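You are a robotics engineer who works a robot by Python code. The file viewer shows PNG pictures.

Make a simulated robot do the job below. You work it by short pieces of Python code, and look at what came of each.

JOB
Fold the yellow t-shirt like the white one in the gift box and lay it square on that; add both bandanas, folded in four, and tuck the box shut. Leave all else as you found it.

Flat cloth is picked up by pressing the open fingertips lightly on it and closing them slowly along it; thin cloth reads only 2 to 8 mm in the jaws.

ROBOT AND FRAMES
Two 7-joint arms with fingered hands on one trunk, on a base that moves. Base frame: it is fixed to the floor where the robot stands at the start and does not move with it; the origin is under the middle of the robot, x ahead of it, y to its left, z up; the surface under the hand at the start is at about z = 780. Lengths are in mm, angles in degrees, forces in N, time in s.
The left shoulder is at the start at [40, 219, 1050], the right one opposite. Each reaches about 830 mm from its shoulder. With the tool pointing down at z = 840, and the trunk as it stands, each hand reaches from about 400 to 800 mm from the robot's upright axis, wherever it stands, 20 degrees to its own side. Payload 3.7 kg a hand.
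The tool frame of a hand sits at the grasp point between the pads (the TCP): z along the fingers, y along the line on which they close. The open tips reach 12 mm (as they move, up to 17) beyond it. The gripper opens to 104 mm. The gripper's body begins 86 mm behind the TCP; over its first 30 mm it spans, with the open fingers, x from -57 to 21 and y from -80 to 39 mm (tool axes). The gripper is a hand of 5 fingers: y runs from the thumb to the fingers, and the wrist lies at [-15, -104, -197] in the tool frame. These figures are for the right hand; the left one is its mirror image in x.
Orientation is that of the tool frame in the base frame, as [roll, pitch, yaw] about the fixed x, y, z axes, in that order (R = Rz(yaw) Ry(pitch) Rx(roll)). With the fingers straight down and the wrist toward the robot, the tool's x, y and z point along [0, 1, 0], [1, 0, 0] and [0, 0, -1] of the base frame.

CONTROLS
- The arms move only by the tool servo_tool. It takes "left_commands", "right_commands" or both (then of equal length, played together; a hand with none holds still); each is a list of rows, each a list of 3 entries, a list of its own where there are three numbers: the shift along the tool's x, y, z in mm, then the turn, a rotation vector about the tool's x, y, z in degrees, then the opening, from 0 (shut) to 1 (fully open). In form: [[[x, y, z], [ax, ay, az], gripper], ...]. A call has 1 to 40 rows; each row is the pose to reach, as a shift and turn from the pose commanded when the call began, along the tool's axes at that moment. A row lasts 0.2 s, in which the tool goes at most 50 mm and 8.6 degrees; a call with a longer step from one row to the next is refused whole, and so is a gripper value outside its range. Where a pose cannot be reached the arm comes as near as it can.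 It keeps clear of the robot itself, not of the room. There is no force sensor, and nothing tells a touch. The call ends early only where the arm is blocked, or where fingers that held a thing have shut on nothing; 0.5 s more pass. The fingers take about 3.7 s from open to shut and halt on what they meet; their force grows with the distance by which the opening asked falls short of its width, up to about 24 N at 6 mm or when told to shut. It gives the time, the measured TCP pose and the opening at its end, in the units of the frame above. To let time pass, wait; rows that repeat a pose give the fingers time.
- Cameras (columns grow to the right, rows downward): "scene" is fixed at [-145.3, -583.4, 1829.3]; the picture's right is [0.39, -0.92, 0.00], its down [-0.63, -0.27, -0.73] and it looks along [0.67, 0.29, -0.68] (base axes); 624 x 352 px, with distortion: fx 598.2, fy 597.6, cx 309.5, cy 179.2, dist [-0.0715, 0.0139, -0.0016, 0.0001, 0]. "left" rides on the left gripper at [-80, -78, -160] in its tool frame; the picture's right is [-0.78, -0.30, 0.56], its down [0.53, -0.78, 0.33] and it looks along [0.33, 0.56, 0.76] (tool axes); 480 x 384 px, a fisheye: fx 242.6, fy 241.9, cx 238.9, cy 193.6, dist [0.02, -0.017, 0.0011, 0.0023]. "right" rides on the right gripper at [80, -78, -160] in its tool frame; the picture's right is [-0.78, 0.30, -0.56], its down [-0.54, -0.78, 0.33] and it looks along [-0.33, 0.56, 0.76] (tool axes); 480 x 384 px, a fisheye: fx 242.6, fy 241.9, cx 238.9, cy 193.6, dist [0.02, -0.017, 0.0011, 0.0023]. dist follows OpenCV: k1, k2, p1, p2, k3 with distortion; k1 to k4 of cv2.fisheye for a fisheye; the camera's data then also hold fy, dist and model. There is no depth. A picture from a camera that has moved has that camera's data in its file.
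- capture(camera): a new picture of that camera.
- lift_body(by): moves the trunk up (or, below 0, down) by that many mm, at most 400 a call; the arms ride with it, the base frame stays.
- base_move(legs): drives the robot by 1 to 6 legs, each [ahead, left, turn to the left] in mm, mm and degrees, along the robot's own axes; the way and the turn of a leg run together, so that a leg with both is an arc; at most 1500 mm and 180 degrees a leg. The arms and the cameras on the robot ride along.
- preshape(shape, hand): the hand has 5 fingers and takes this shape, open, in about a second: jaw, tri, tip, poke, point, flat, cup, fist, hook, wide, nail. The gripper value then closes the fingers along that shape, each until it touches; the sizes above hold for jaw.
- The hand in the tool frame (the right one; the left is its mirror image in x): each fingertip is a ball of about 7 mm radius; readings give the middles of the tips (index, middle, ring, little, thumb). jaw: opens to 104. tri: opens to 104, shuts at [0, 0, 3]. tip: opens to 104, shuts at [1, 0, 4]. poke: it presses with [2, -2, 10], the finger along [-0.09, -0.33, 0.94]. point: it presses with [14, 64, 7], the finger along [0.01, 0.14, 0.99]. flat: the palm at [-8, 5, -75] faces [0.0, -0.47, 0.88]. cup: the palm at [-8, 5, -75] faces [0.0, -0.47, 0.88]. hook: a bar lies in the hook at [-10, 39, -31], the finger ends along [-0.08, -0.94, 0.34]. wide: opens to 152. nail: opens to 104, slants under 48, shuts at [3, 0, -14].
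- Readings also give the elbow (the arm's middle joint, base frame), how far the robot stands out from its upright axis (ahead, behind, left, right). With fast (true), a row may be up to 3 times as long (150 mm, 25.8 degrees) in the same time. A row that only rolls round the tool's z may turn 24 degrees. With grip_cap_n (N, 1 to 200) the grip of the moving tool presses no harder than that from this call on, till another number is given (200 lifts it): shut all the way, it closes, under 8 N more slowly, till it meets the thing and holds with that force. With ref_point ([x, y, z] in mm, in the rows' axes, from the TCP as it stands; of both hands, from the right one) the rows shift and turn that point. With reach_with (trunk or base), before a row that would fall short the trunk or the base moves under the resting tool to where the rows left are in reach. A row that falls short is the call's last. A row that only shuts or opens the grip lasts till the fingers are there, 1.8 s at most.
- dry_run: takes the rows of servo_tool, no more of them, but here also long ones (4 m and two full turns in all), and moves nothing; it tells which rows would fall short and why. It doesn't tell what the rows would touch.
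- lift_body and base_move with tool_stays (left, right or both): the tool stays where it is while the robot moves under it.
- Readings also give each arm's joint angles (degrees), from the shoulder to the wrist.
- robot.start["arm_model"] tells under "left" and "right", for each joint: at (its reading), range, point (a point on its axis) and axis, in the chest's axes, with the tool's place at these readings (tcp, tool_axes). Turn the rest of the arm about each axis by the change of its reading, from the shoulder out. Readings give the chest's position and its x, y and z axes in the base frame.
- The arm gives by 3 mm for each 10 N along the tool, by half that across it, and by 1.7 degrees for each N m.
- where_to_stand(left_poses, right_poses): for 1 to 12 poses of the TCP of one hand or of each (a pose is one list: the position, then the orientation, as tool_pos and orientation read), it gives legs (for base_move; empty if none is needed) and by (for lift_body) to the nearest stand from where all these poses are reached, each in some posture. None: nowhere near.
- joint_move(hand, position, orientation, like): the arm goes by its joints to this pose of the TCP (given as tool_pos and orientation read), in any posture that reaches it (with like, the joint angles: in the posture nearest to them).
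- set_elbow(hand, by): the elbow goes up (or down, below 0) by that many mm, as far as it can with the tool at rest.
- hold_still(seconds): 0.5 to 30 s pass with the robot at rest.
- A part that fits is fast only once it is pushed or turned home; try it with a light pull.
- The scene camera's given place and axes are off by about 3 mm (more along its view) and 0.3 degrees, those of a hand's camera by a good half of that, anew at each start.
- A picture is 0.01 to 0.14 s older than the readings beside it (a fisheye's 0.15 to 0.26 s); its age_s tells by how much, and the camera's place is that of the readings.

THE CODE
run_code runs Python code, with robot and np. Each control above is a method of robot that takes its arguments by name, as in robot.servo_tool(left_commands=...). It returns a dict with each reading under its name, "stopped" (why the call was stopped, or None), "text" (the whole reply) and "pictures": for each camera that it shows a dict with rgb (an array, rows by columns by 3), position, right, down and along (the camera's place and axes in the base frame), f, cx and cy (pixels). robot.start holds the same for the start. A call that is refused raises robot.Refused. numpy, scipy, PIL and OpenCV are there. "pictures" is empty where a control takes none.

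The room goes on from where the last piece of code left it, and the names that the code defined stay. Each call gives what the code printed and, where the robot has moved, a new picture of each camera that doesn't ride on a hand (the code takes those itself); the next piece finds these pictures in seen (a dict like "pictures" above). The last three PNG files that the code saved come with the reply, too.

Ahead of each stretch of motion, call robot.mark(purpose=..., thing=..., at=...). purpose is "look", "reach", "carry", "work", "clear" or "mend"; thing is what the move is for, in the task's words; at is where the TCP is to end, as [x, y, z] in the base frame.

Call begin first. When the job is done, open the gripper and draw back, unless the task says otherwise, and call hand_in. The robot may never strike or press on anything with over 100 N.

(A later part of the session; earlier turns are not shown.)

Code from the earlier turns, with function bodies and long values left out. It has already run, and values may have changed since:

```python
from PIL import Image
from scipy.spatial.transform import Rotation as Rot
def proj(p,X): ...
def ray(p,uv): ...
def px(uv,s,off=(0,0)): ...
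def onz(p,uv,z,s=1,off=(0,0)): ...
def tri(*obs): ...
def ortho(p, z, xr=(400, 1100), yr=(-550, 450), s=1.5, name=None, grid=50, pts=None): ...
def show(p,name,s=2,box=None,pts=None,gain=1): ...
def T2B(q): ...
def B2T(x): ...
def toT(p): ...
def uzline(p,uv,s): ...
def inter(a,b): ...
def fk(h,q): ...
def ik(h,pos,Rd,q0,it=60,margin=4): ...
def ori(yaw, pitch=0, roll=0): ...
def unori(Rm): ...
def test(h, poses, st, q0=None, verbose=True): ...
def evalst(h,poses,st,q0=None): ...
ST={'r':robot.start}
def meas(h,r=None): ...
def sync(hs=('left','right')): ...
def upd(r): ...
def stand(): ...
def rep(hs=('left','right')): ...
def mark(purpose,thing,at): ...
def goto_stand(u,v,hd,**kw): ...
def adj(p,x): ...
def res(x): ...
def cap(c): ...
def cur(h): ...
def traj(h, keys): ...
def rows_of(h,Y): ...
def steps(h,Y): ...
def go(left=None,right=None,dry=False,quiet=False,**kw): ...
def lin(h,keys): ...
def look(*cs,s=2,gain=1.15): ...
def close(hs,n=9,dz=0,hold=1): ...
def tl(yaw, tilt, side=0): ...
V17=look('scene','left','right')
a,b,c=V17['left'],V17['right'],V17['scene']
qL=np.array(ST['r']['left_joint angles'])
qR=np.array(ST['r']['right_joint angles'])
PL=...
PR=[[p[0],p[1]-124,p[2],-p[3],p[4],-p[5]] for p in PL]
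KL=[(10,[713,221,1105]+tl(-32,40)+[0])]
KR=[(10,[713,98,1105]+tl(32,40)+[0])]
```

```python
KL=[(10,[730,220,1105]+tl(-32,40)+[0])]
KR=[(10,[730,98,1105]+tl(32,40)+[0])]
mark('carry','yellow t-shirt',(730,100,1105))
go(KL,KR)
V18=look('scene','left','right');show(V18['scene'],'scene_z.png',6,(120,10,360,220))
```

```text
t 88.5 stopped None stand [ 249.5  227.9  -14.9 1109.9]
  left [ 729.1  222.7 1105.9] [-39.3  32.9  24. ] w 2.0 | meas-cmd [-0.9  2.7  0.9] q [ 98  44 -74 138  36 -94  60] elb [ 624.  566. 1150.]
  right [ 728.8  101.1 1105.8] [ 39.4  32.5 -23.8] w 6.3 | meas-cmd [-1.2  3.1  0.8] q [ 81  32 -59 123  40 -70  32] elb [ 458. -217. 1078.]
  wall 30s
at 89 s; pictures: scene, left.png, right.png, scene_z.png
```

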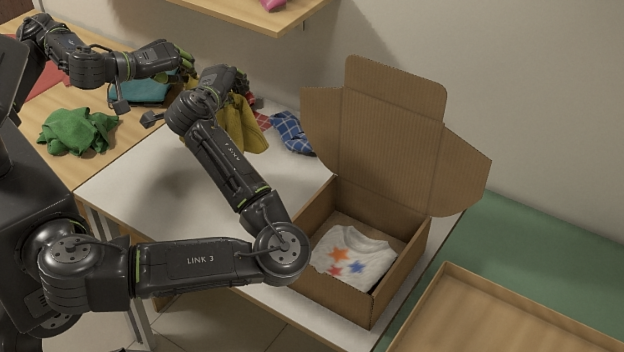

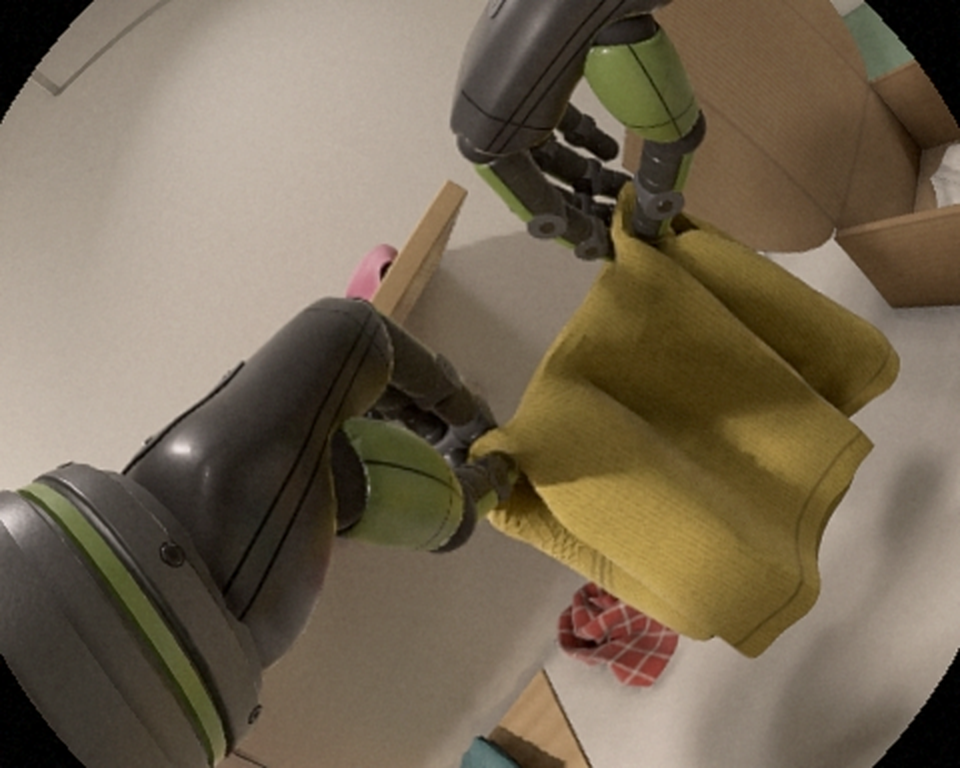

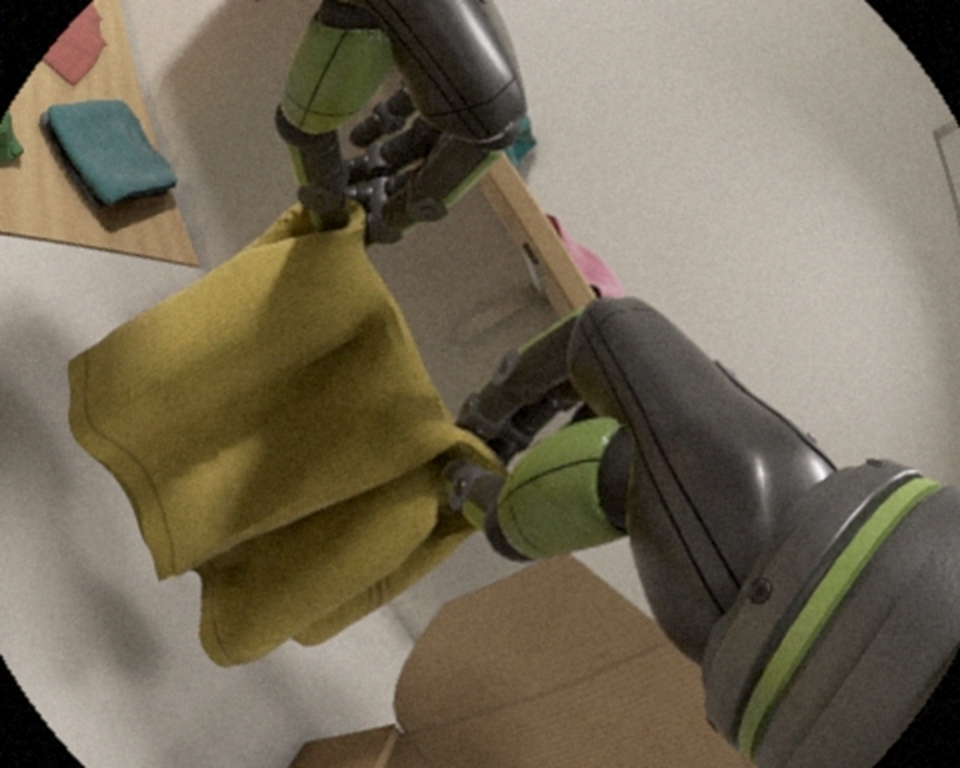

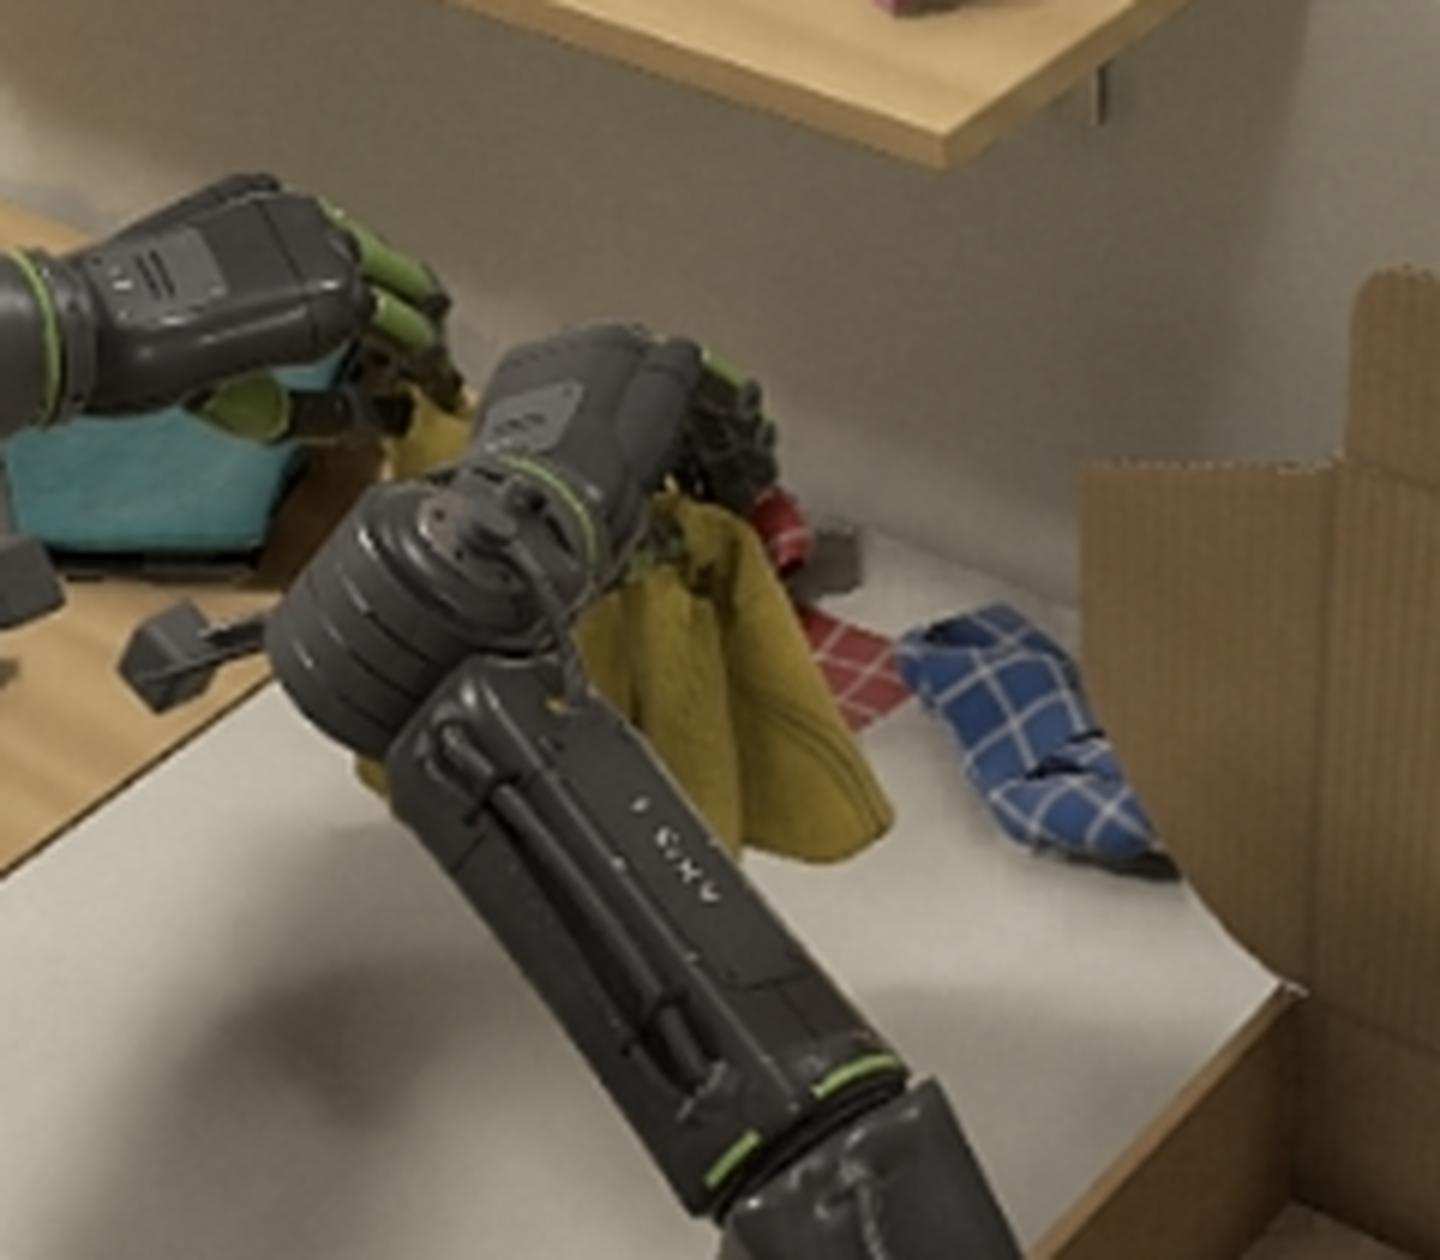

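```python
a,b,c=V18['left'],V18['right'],V18['scene']
print('hem L',tri((a,(752,657),2),(b,(70,362),2)))
print('hem L2',tri((a,(818,598),2),(b,(72,428),2)))
print('hem mid',tri((a,(874,446),2),(b,(160,580),2)))
print('hem R',tri((a,(898,370),2),(b,(220,664),2)))
print('shoulder R',tri((b,(312,645),2),(c,(830,862),6,(120,10))),tri((b,(312,645),2),(c,(892,820),6,(120,10))))
print('shelf corner',tri((a,(448,181),2),(c,(945,135),6,(120,10)),(V17['left'],(239,19),2),(V17['right'],(889,269),2)))
```

```text
hem L (array([685.4, 238.2, 967.4]), [1.5, 1.5])
hem L2 (array([665.5, 200.1, 977.4]), [2.1, 2.1])
hem mid (array([686.9, 125.9, 959.8]), [2.1, 2.1])
hem R (array([704.2,  72.8, 939.6]), [3.1, 3.1])
shoulder R (array([748.6,  50.6, 964.3]), [3.5, 3.5]) (array([773.7,  45.2, 955.9]), [7.6, 7.6])
shelf corner (array([ 871.4,   78.6, 1195.6]), [0.9, 0.9, 3.1, 4.3])
at 89 s; pictures: none, as the robot has not moved
```

```python
def pair(keys,vc,half=61,yaw=33):
    KL=[];KR=[]
    for k in keys:
        n,u,v,z,tilt,g=k[:6]; hf=k[6] if len(k)>6 else half; yw=k[7] if len(k)>7 else yaw
        KL.append((n,[u,v+hf,z]+tl(-yw,tilt)+[g]));KR.append((n,[u,v-hf,z]+tl(yw,tilt)+[g]))
    return KL,KR
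KL,KR=pair([(9,628,205,1010,2,0),(13,640,215,962,-3,0),(18,705,215,895,-8,0),(23,780,215,838,-12,0),(29,852,215,813,-15,0)],0)
go(KL,KR,dry=True)
test('left',[k[1] for k in KL],stand(),np.array(ST['r']['left_joint angles']));test('right',[k[1] for k in KR],stand(),np.array(ST['r']['right_joint angles']))
```

```text
{'left': (np.float64(20.8), np.float64(5.3)), 'right': (np.float64(20.8), np.float64(5.3))}
every row is in reach
left fingertips at the last pose, as now bent (base frame): [[894.0, 107.0, 806.0], [899.0, 123.0, 809.0], [908.0, 136.0, 809.0], [923.0, 146.0, 818.0], [886.0, 116.0, 814.0]]
right fingertips at the last pose, as now bent (base frame): [[873.0, 9.0, 808.0], [878.0, -7.0, 806.0], [880.0, -24.0, 808.0], [890.0, -38.0, 818.0], [862.0, -1.0, 815.0]]
left [628, 266, 1010, np.float64(-33.01594959074684), np.float64(1.6772400609603428), np.float64(1.0895893366344644), 0] err 11.9 [112.  54. -89. 138.  80. -80.  69.] elbow [ 589.  619. 1188.] wrist [ 556.  329. 1212.]
left [640, 276, 962, np.float64(-33.035901252928056), np.float64(-2.515670437397856), np.float64(-1.6349679851721943), 0] err 0.0 [105.  59. -93. 140.  72. -74.  68.] elbow [ 581.  639. 1156.] wrist [ 571.  346. 1163.]
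left [705, 276, 895, np.float64(-33.25644955874878), np.float64(-6.702864104710633), np.float64(-4.377114384940391), 0] err 0.0 [ 95.  57. -98. 124.  68. -63.  56.] elbow [ 591.  631. 1124.] wrist [ 654.  346. 1101.]
left [780, 276, 838, np.float64(-33.580810035761864), np.float64(-10.0419641034886), np.float64(-6.603542302212466), 0] err 0.0 [  88.   51. -100.  103.   74.  -55.   41.] elbow [ 612.  603. 1101.] wrist [ 743.  346. 1047.]
left [852, 276, 813, np.float64(-33.913580218406814), np.float64(-12.536640921978064), np.float64(-8.302881730935399), 0] err 0.0 [ 85.  42. -98.  79.  87. -53.  22.] elbow [ 634.  559. 1084.] wrist [ 826.  346. 1024.]
right [628, 144, 1010, np.float64(33.01594959074684), np.float64(1.6772400609603428), np.float64(-1.0895893366344644), 0] err 0.3 [ 82.  26. -62. 122.  69. -88.  42.] elbow [ 482. -184. 1080.] wrist [ 542.   75. 1205.]
right [640, 154, 962, np.float64(33.035901252928056), np.float64(-2.515670437397856), np.float64(1.6349679851721943), 0] err 0.0 [ 78.  24. -66. 117.  67. -84.  40.] elbow [ 485. -175. 1057.] wrist [ 571.   85. 1163.]
right [705, 154, 895, np.float64(33.25644955874878), np.float64(-6.702864104710633), np.float64(4.377114384940391), 0] err 0.0 [ 73.  19. -71.  98.  66. -76.  28.] elbow [ 494. -151. 1031.] wrist [ 654.   85. 1101.]
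right [780, 154, 838, np.float64(33.580810035761864), np.float64(-10.0419641034886), np.float64(6.603542302212466), 0] err 0.0 [ 72.   9. -73.  70.  70. -69.  12.] elbow [ 516.  -99. 1020.] wrist [ 743.   85. 1047.]
right [852, 154, 813, np.float64(33.913580218406814), np.float64(-12.536640921978064), np.float64(8.302881730935399), 0] err 0.1 [ 77. -12. -69.  23.  78. -65. -16.] elbow [ 543.   12. 1049.] wrist [ 826.   84. 1024.]
at 89 s; pictures: scene
```

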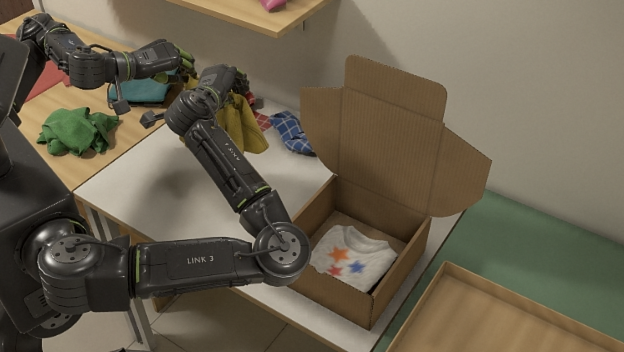

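```python
KL,KR=pair([(9,636,195,1005,3,0),(13,648,202,958,-3,0),(18,715,203,890,-7,0)],0)
mark('work','yellow t-shirt',(715,142,890))
go(KL,KR)
V19=look('scene','left','right')
```

```text
t 93.1 stopped None stand [ 249.5  227.9  -14.9 1110.2]
  left [714.9 267.2 890.4] [-33.2  -5.6  -4. ] w 2.3 | meas-cmd [-0.1  3.2  0.4] q [ 75  56 -76 123  63 -73  51] elb [ 589.  621. 1066.]
  right [714.1 144.9 889.8] [33.1 -6.1  3.5] w 6.3 | meas-cmd [-0.9  2.9 -0.2] q [ 72  19 -70  98  64 -76  27] elb [ 492. -155. 1023.]
  wall 57s
at 94 s; pictures: scene, scene_z.png, left.png, right.png
```

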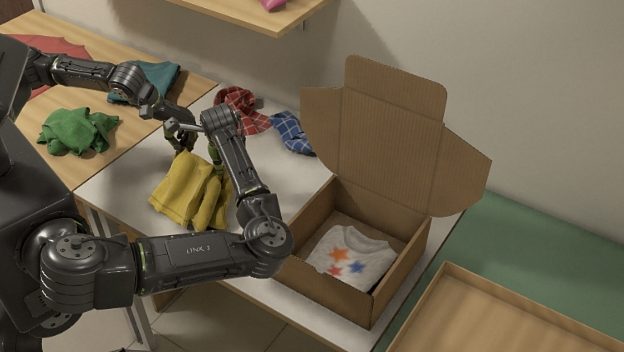

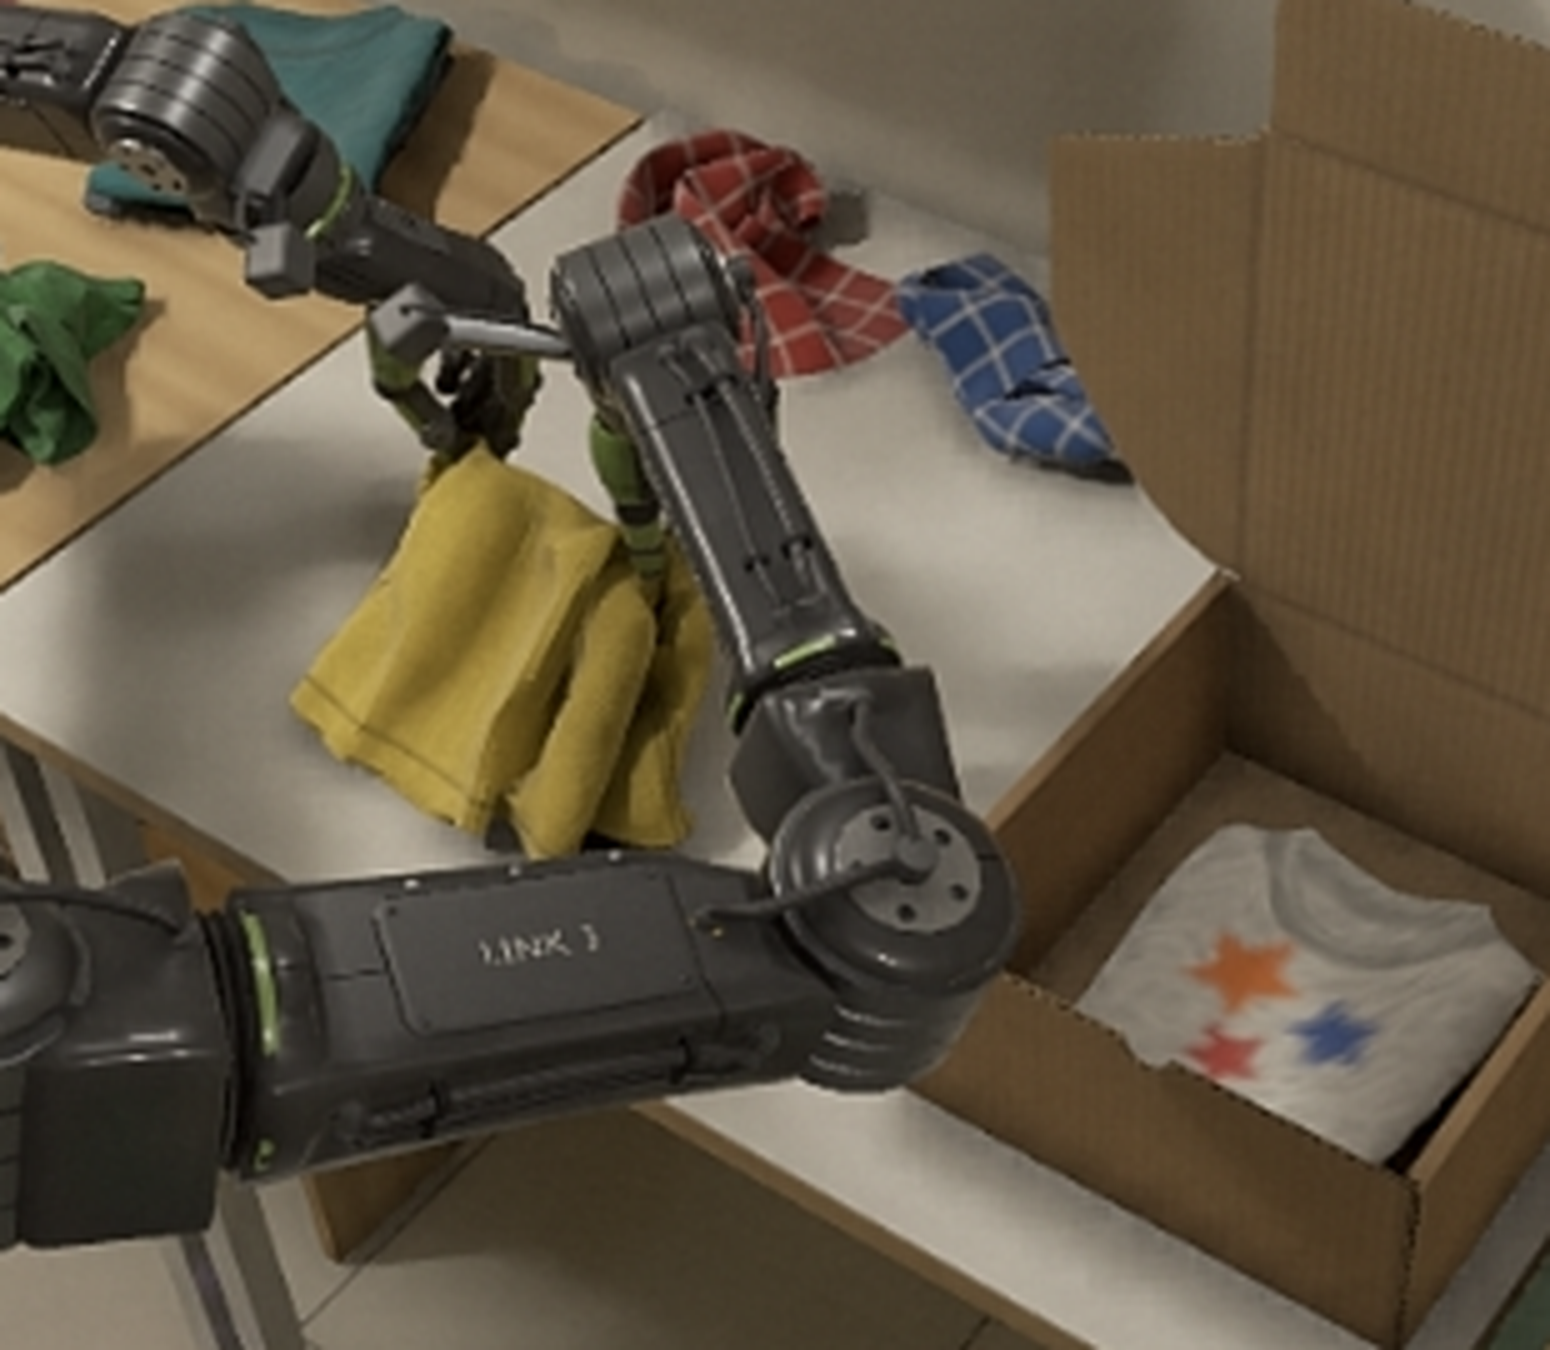

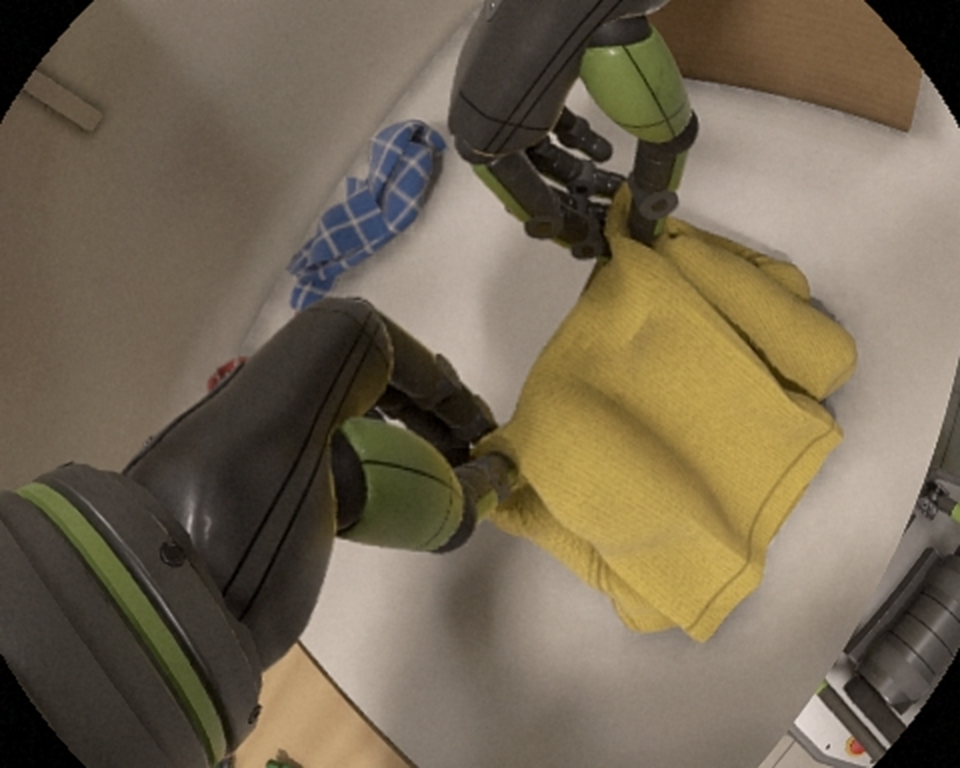

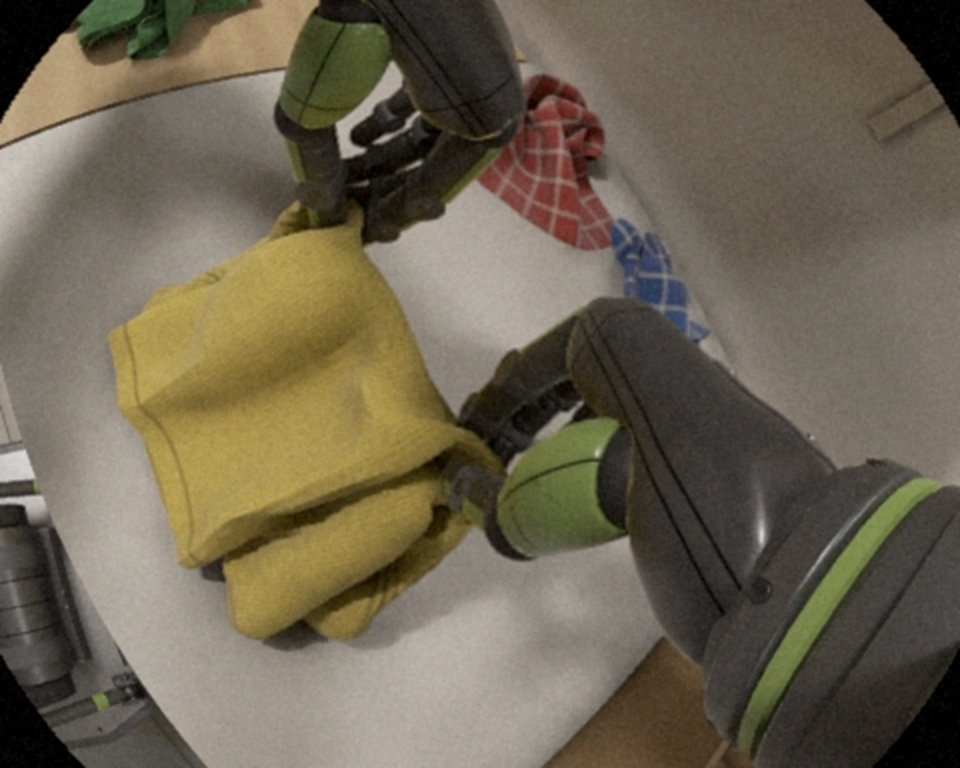

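```python
KL,KR=pair([(5,785,203,836,-10,0,64),(11,843,203,812,-12,0,66)],0)
mark('work','yellow t-shirt',(843,140,812))
go(KL,KR)
KL,KR=pair([(2,844,203,814,-12,.15,66),(6,850,203,826,-10,.42,68),(9,838,203,870,-3,.42,72),(15,740,203,905,0,.42,85)],0)
mark('clear','yellow t-shirt',(740,120,905))
go(KL,KR)
V20=look('scene','left','right')
o1=ortho(V20['left'],800,(600,900),(60,350),2.6,grid=20);o2=ortho(V20['right'],800,(600,900),(60,350),2.6,grid=20)
Image.fromarray(np.hstack([o1,o2])).save('o1.png')
```

```text
t 96.2 stopped None stand [ 249.5  227.9  -14.9 1109. ]
  left [842.2 270.3 812.2] [-34.  -10.   -6.8] w 2.0 | meas-cmd [-0.8  1.3  0.2] q [ 72  44 -78  85  72 -61  25] elb [ 617.  567. 1038.]
  right [842.2 141.6 812.4] [ 33.9 -10.    6.6] w 6.3 | meas-cmd [-0.8  4.6  0.4] q [ 74  -2 -72  43  75 -64  -6] elb [ 534.  -48. 1029.]
  wall 44s
t 100.2 stopped None stand [ 249.5  227.9  -14.9 1109.3]
  left [739.1 291.  905.7] [-33.   -0.1  -0.1] w 40.6 | meas-cmd [-0.9  3.   0.7] q [ 77  60 -75 124  60 -70  48] elb [ 574.  639. 1075.]
  right [738.6 120.5 905.4] [32.9 -0.4 -0.1] w 42.6 | meas-cmd [-1.4  2.5  0.4] q [ 79  24 -77  98  65 -67  26] elb [ 485. -181. 1057.]
  wall 27s
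at 100 s; pictures: scene, left.png, right.png, o1.png
```

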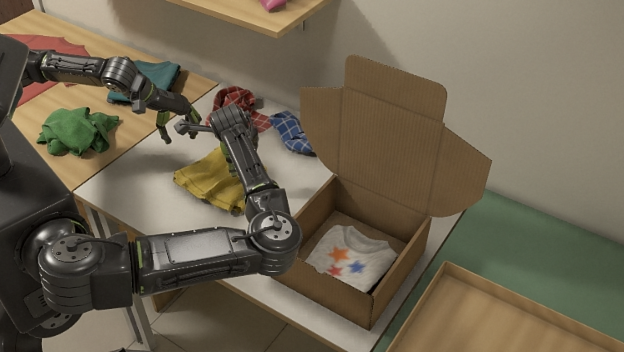

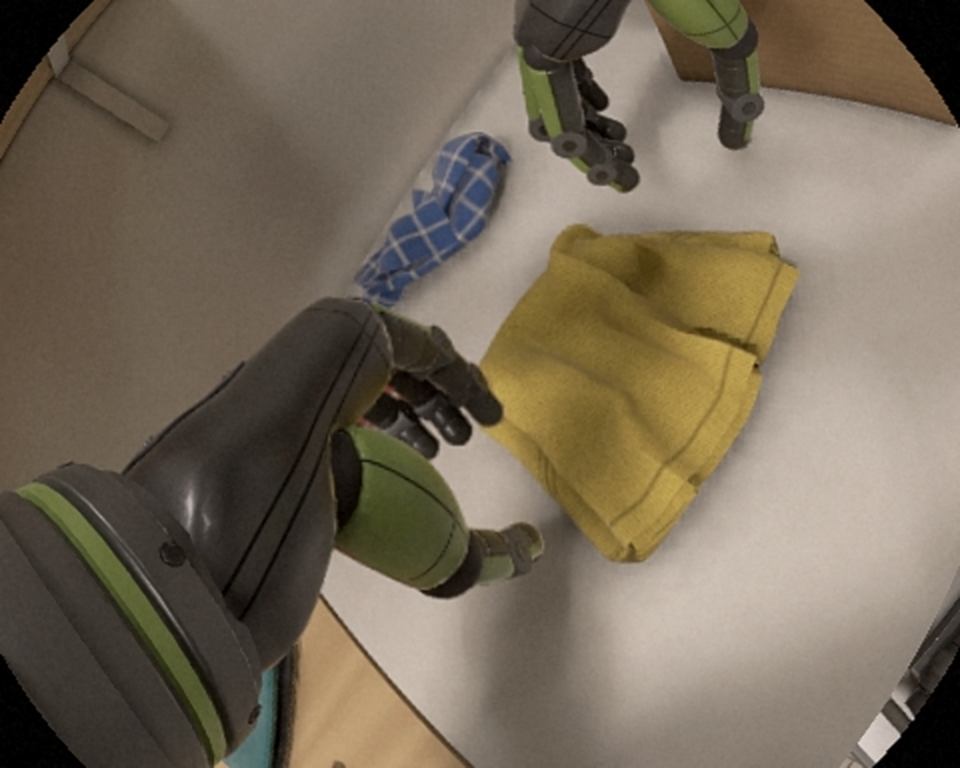

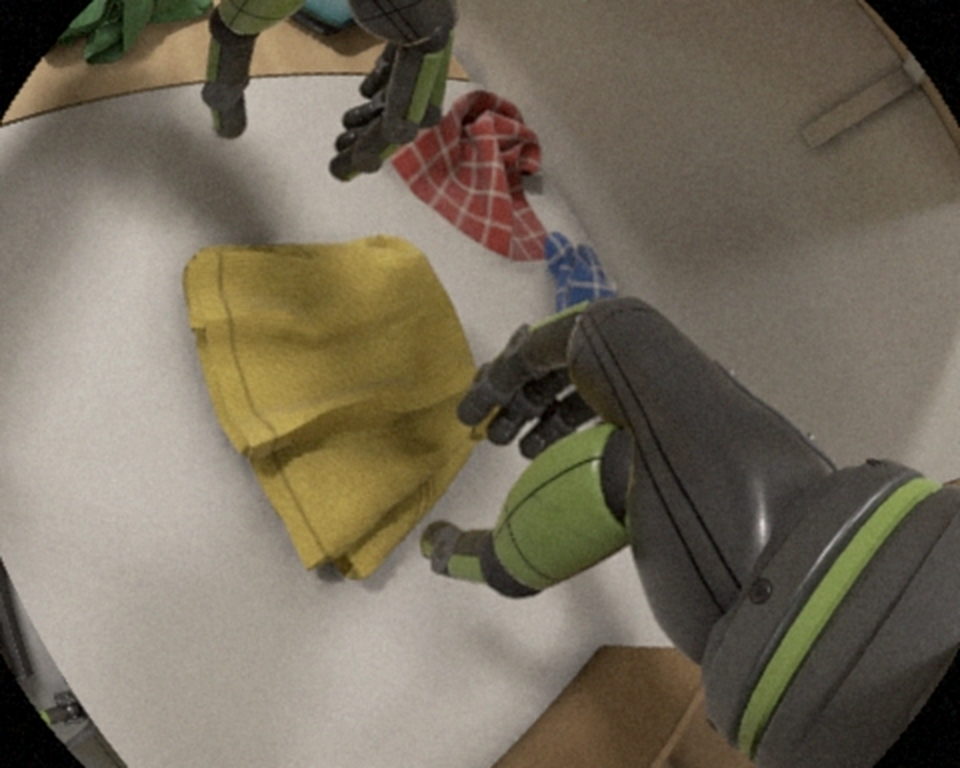

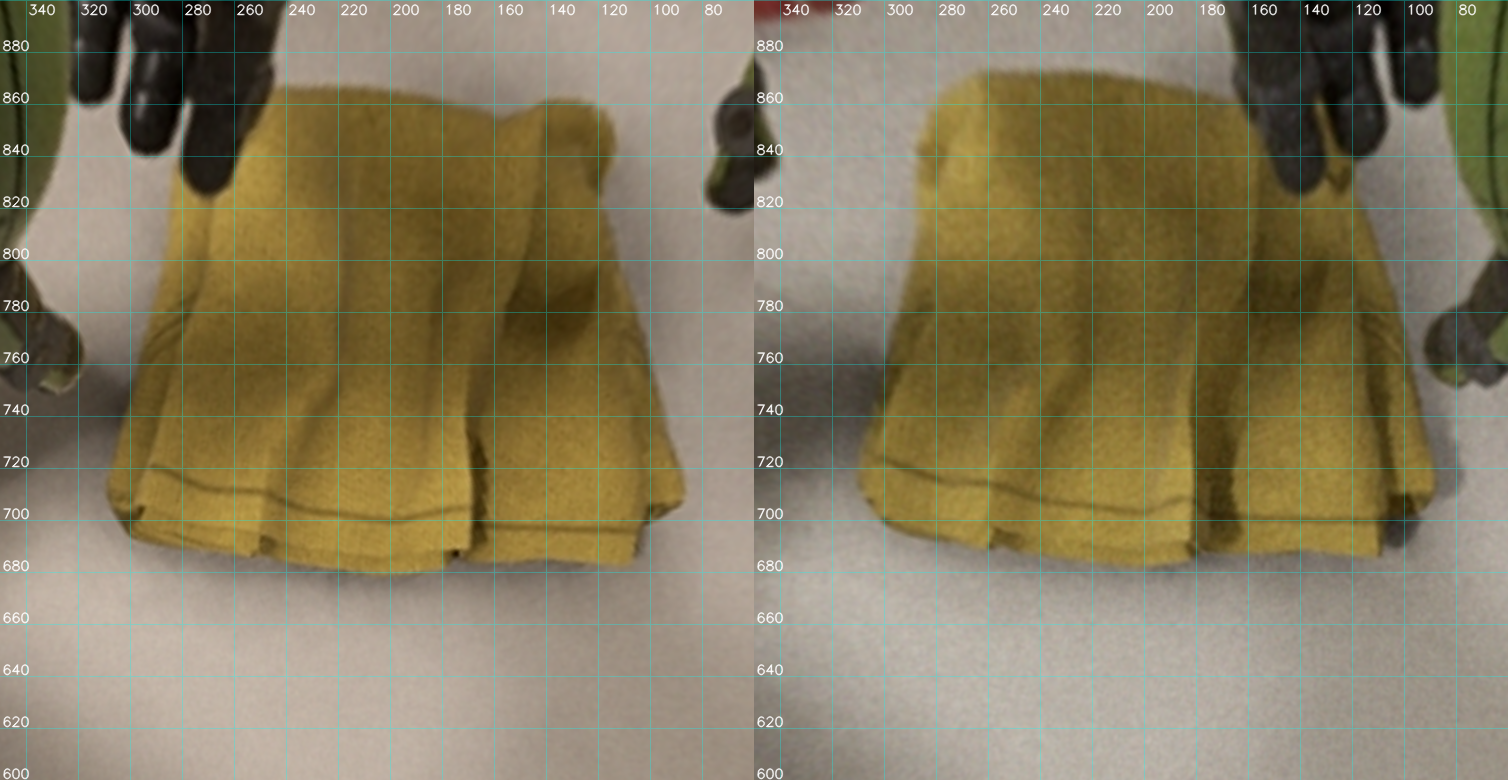

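```python
a,b,c=V20['left'],V20['right'],V20['scene']
show(a,'a.png',7,(230,100,420,290),gain=1.2);show(b,'b.png',7,(80,105,260,300),gain=1.2);show(c,'c.png',14,(165,135,265,225),gain=1.2)
print('hem R corner',tri((a,(797,267),2),(b,(308,570),2)))
print('shoulder R',tri((a,(774,235),2),(b,(358,579),2)))
print('pleat',tri((a,(758,372),2),(b,(243,452),2)))
print('pleat L',tri((a,(695,490),2),(b,(192,330),2)))
```

```text
hem R corner (array([684.4, 110.1, 807.3]), [0.6, 0.6])
shoulder R (array([705.9,  90.7, 805.1]), [1.1, 1.1])
pleat (array([683.9, 180.7, 808.6]), [1.2, 1.2])
pleat L (array([685.6, 253.1, 813. ]), [0.8, 0.8])
at 100 s; pictures: a.png, b.png, c.png
```

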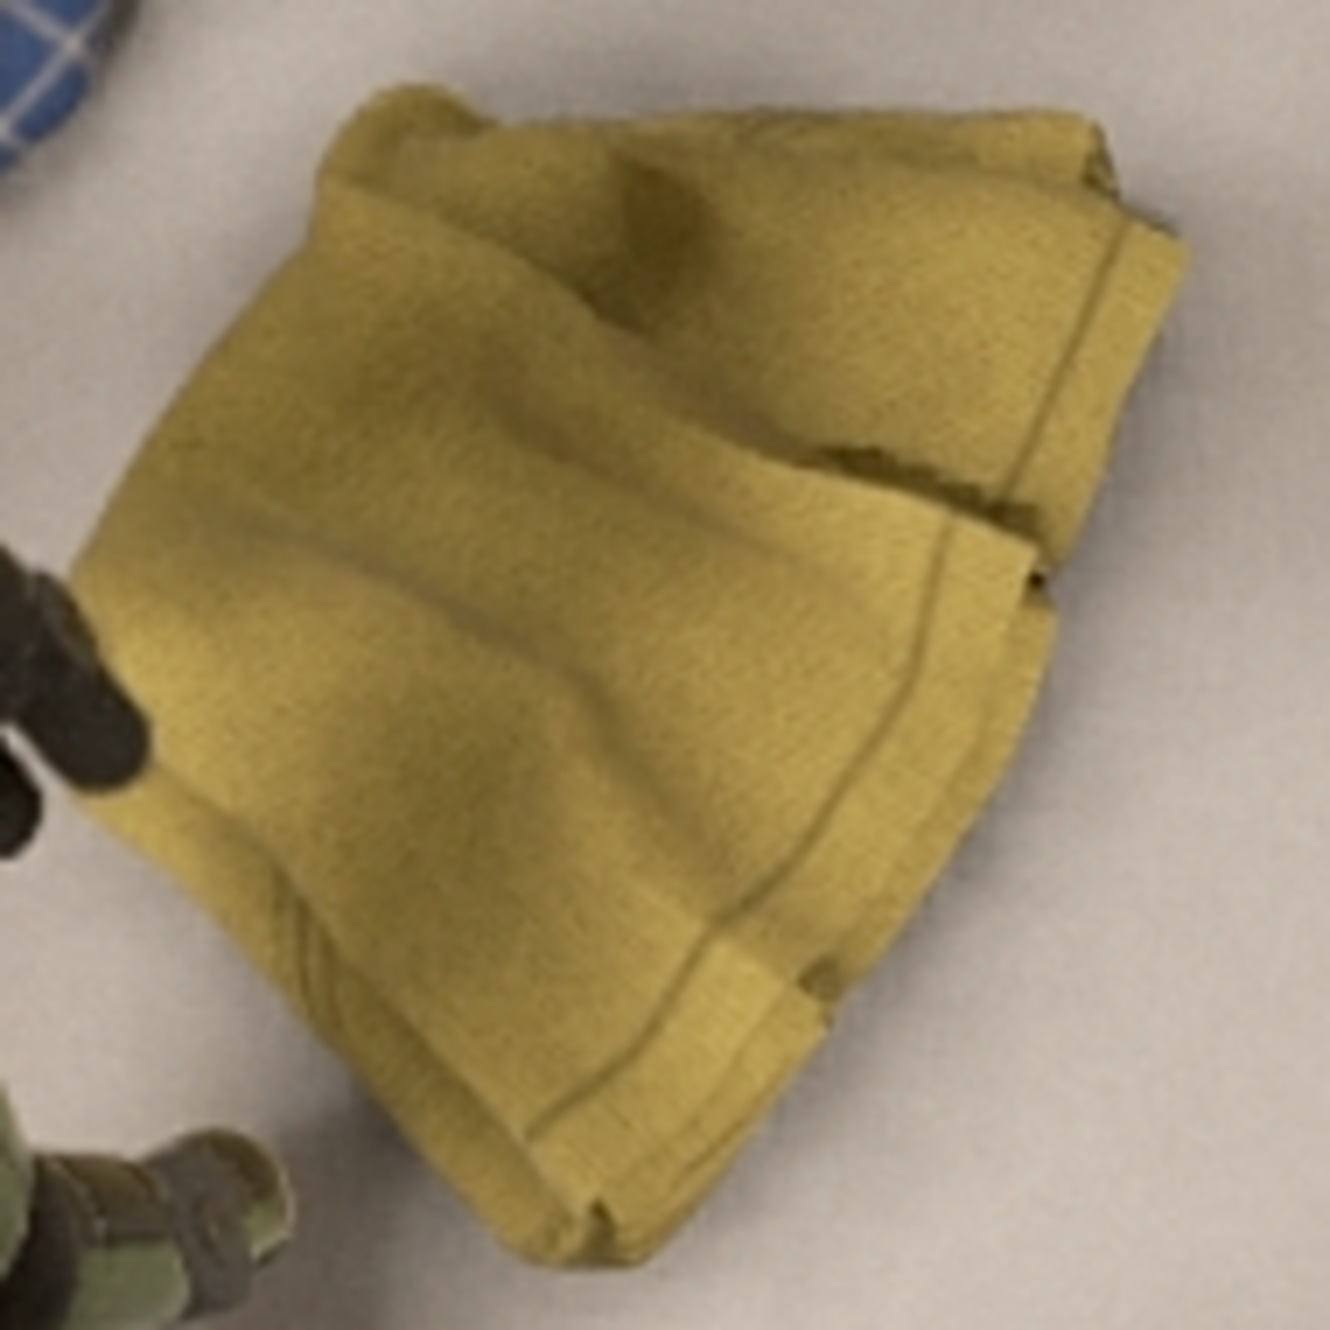

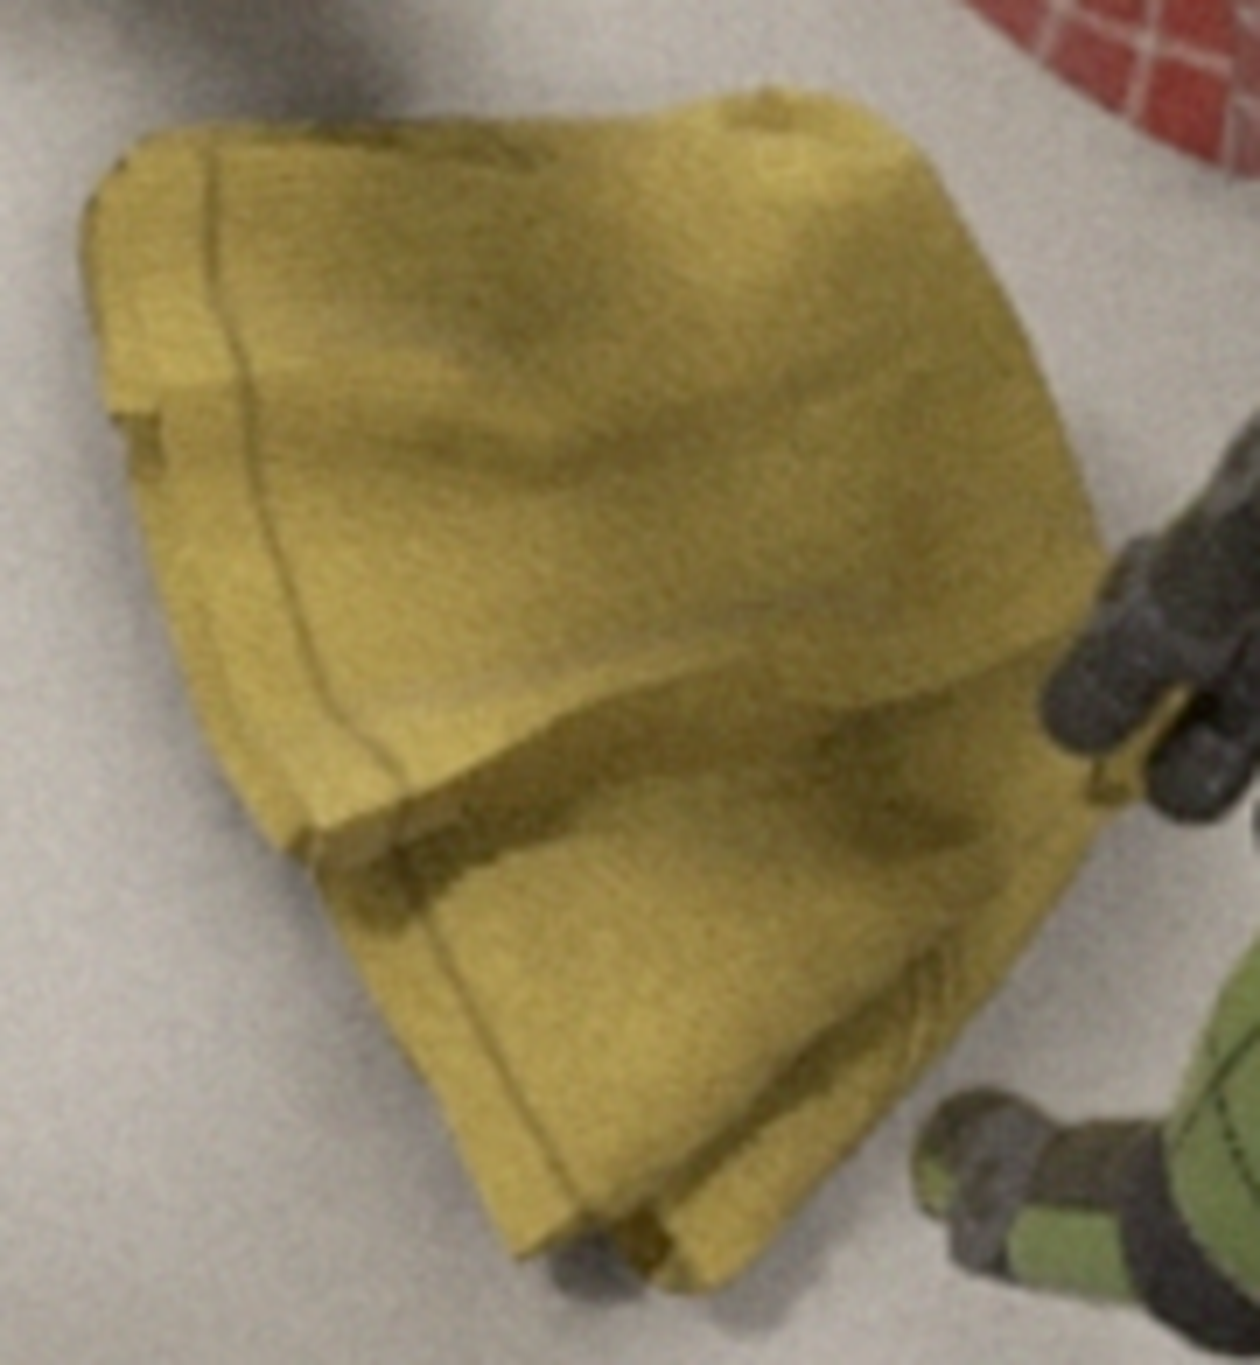

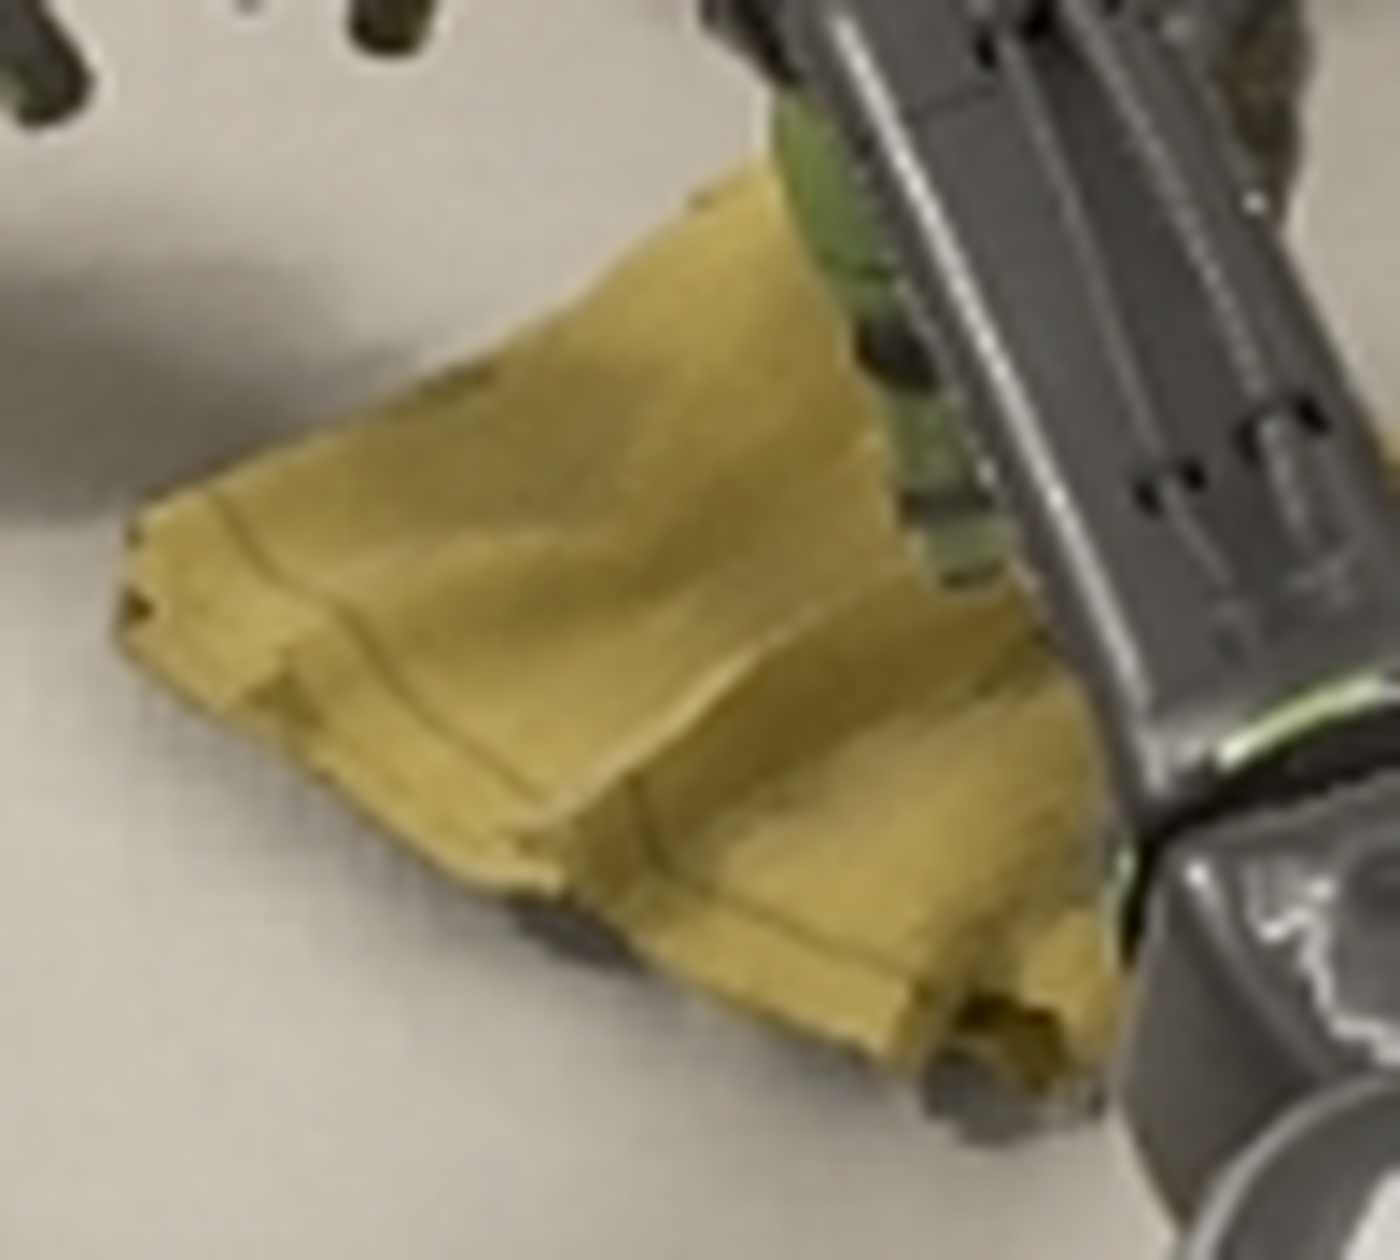

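```python
mark('mend','yellow t-shirt',(697,135,808))
upd(robot.lift_body(by=40)); sync()
KL=[(6,[700,275,850,-27,0,0,.44]),(9,[703,270,806,-27,0,0,.44])]
KR=[(6,[694,131,850,27,0,0,.44]),(9,[697,133,808,27,0,0,.44])]
go(KL,KR)
V21=look('left','right')
```

```text
t 103.6 stopped None stand [ 249.5  227.9  -14.9 1148.7]
  left [703.  269.6 806.4] [-27.1   0.2  -0.1] w 43.9 | meas-cmd [ 0.  -0.4  0.4] q [ 58  54 -84 124  29 -66  67] elb [ 572.  619. 1045.]
  right [697.2 132.4 808.4] [27.2  0.3 -0.2] w 45.2 | meas-cmd [ 0.2 -0.6  0.4] q [ 64  26 -85 104  41 -59  42] elb [ 457. -180. 1021.]
  wall 12s
at 104 s; pictures: scene, left.png, right.png
```

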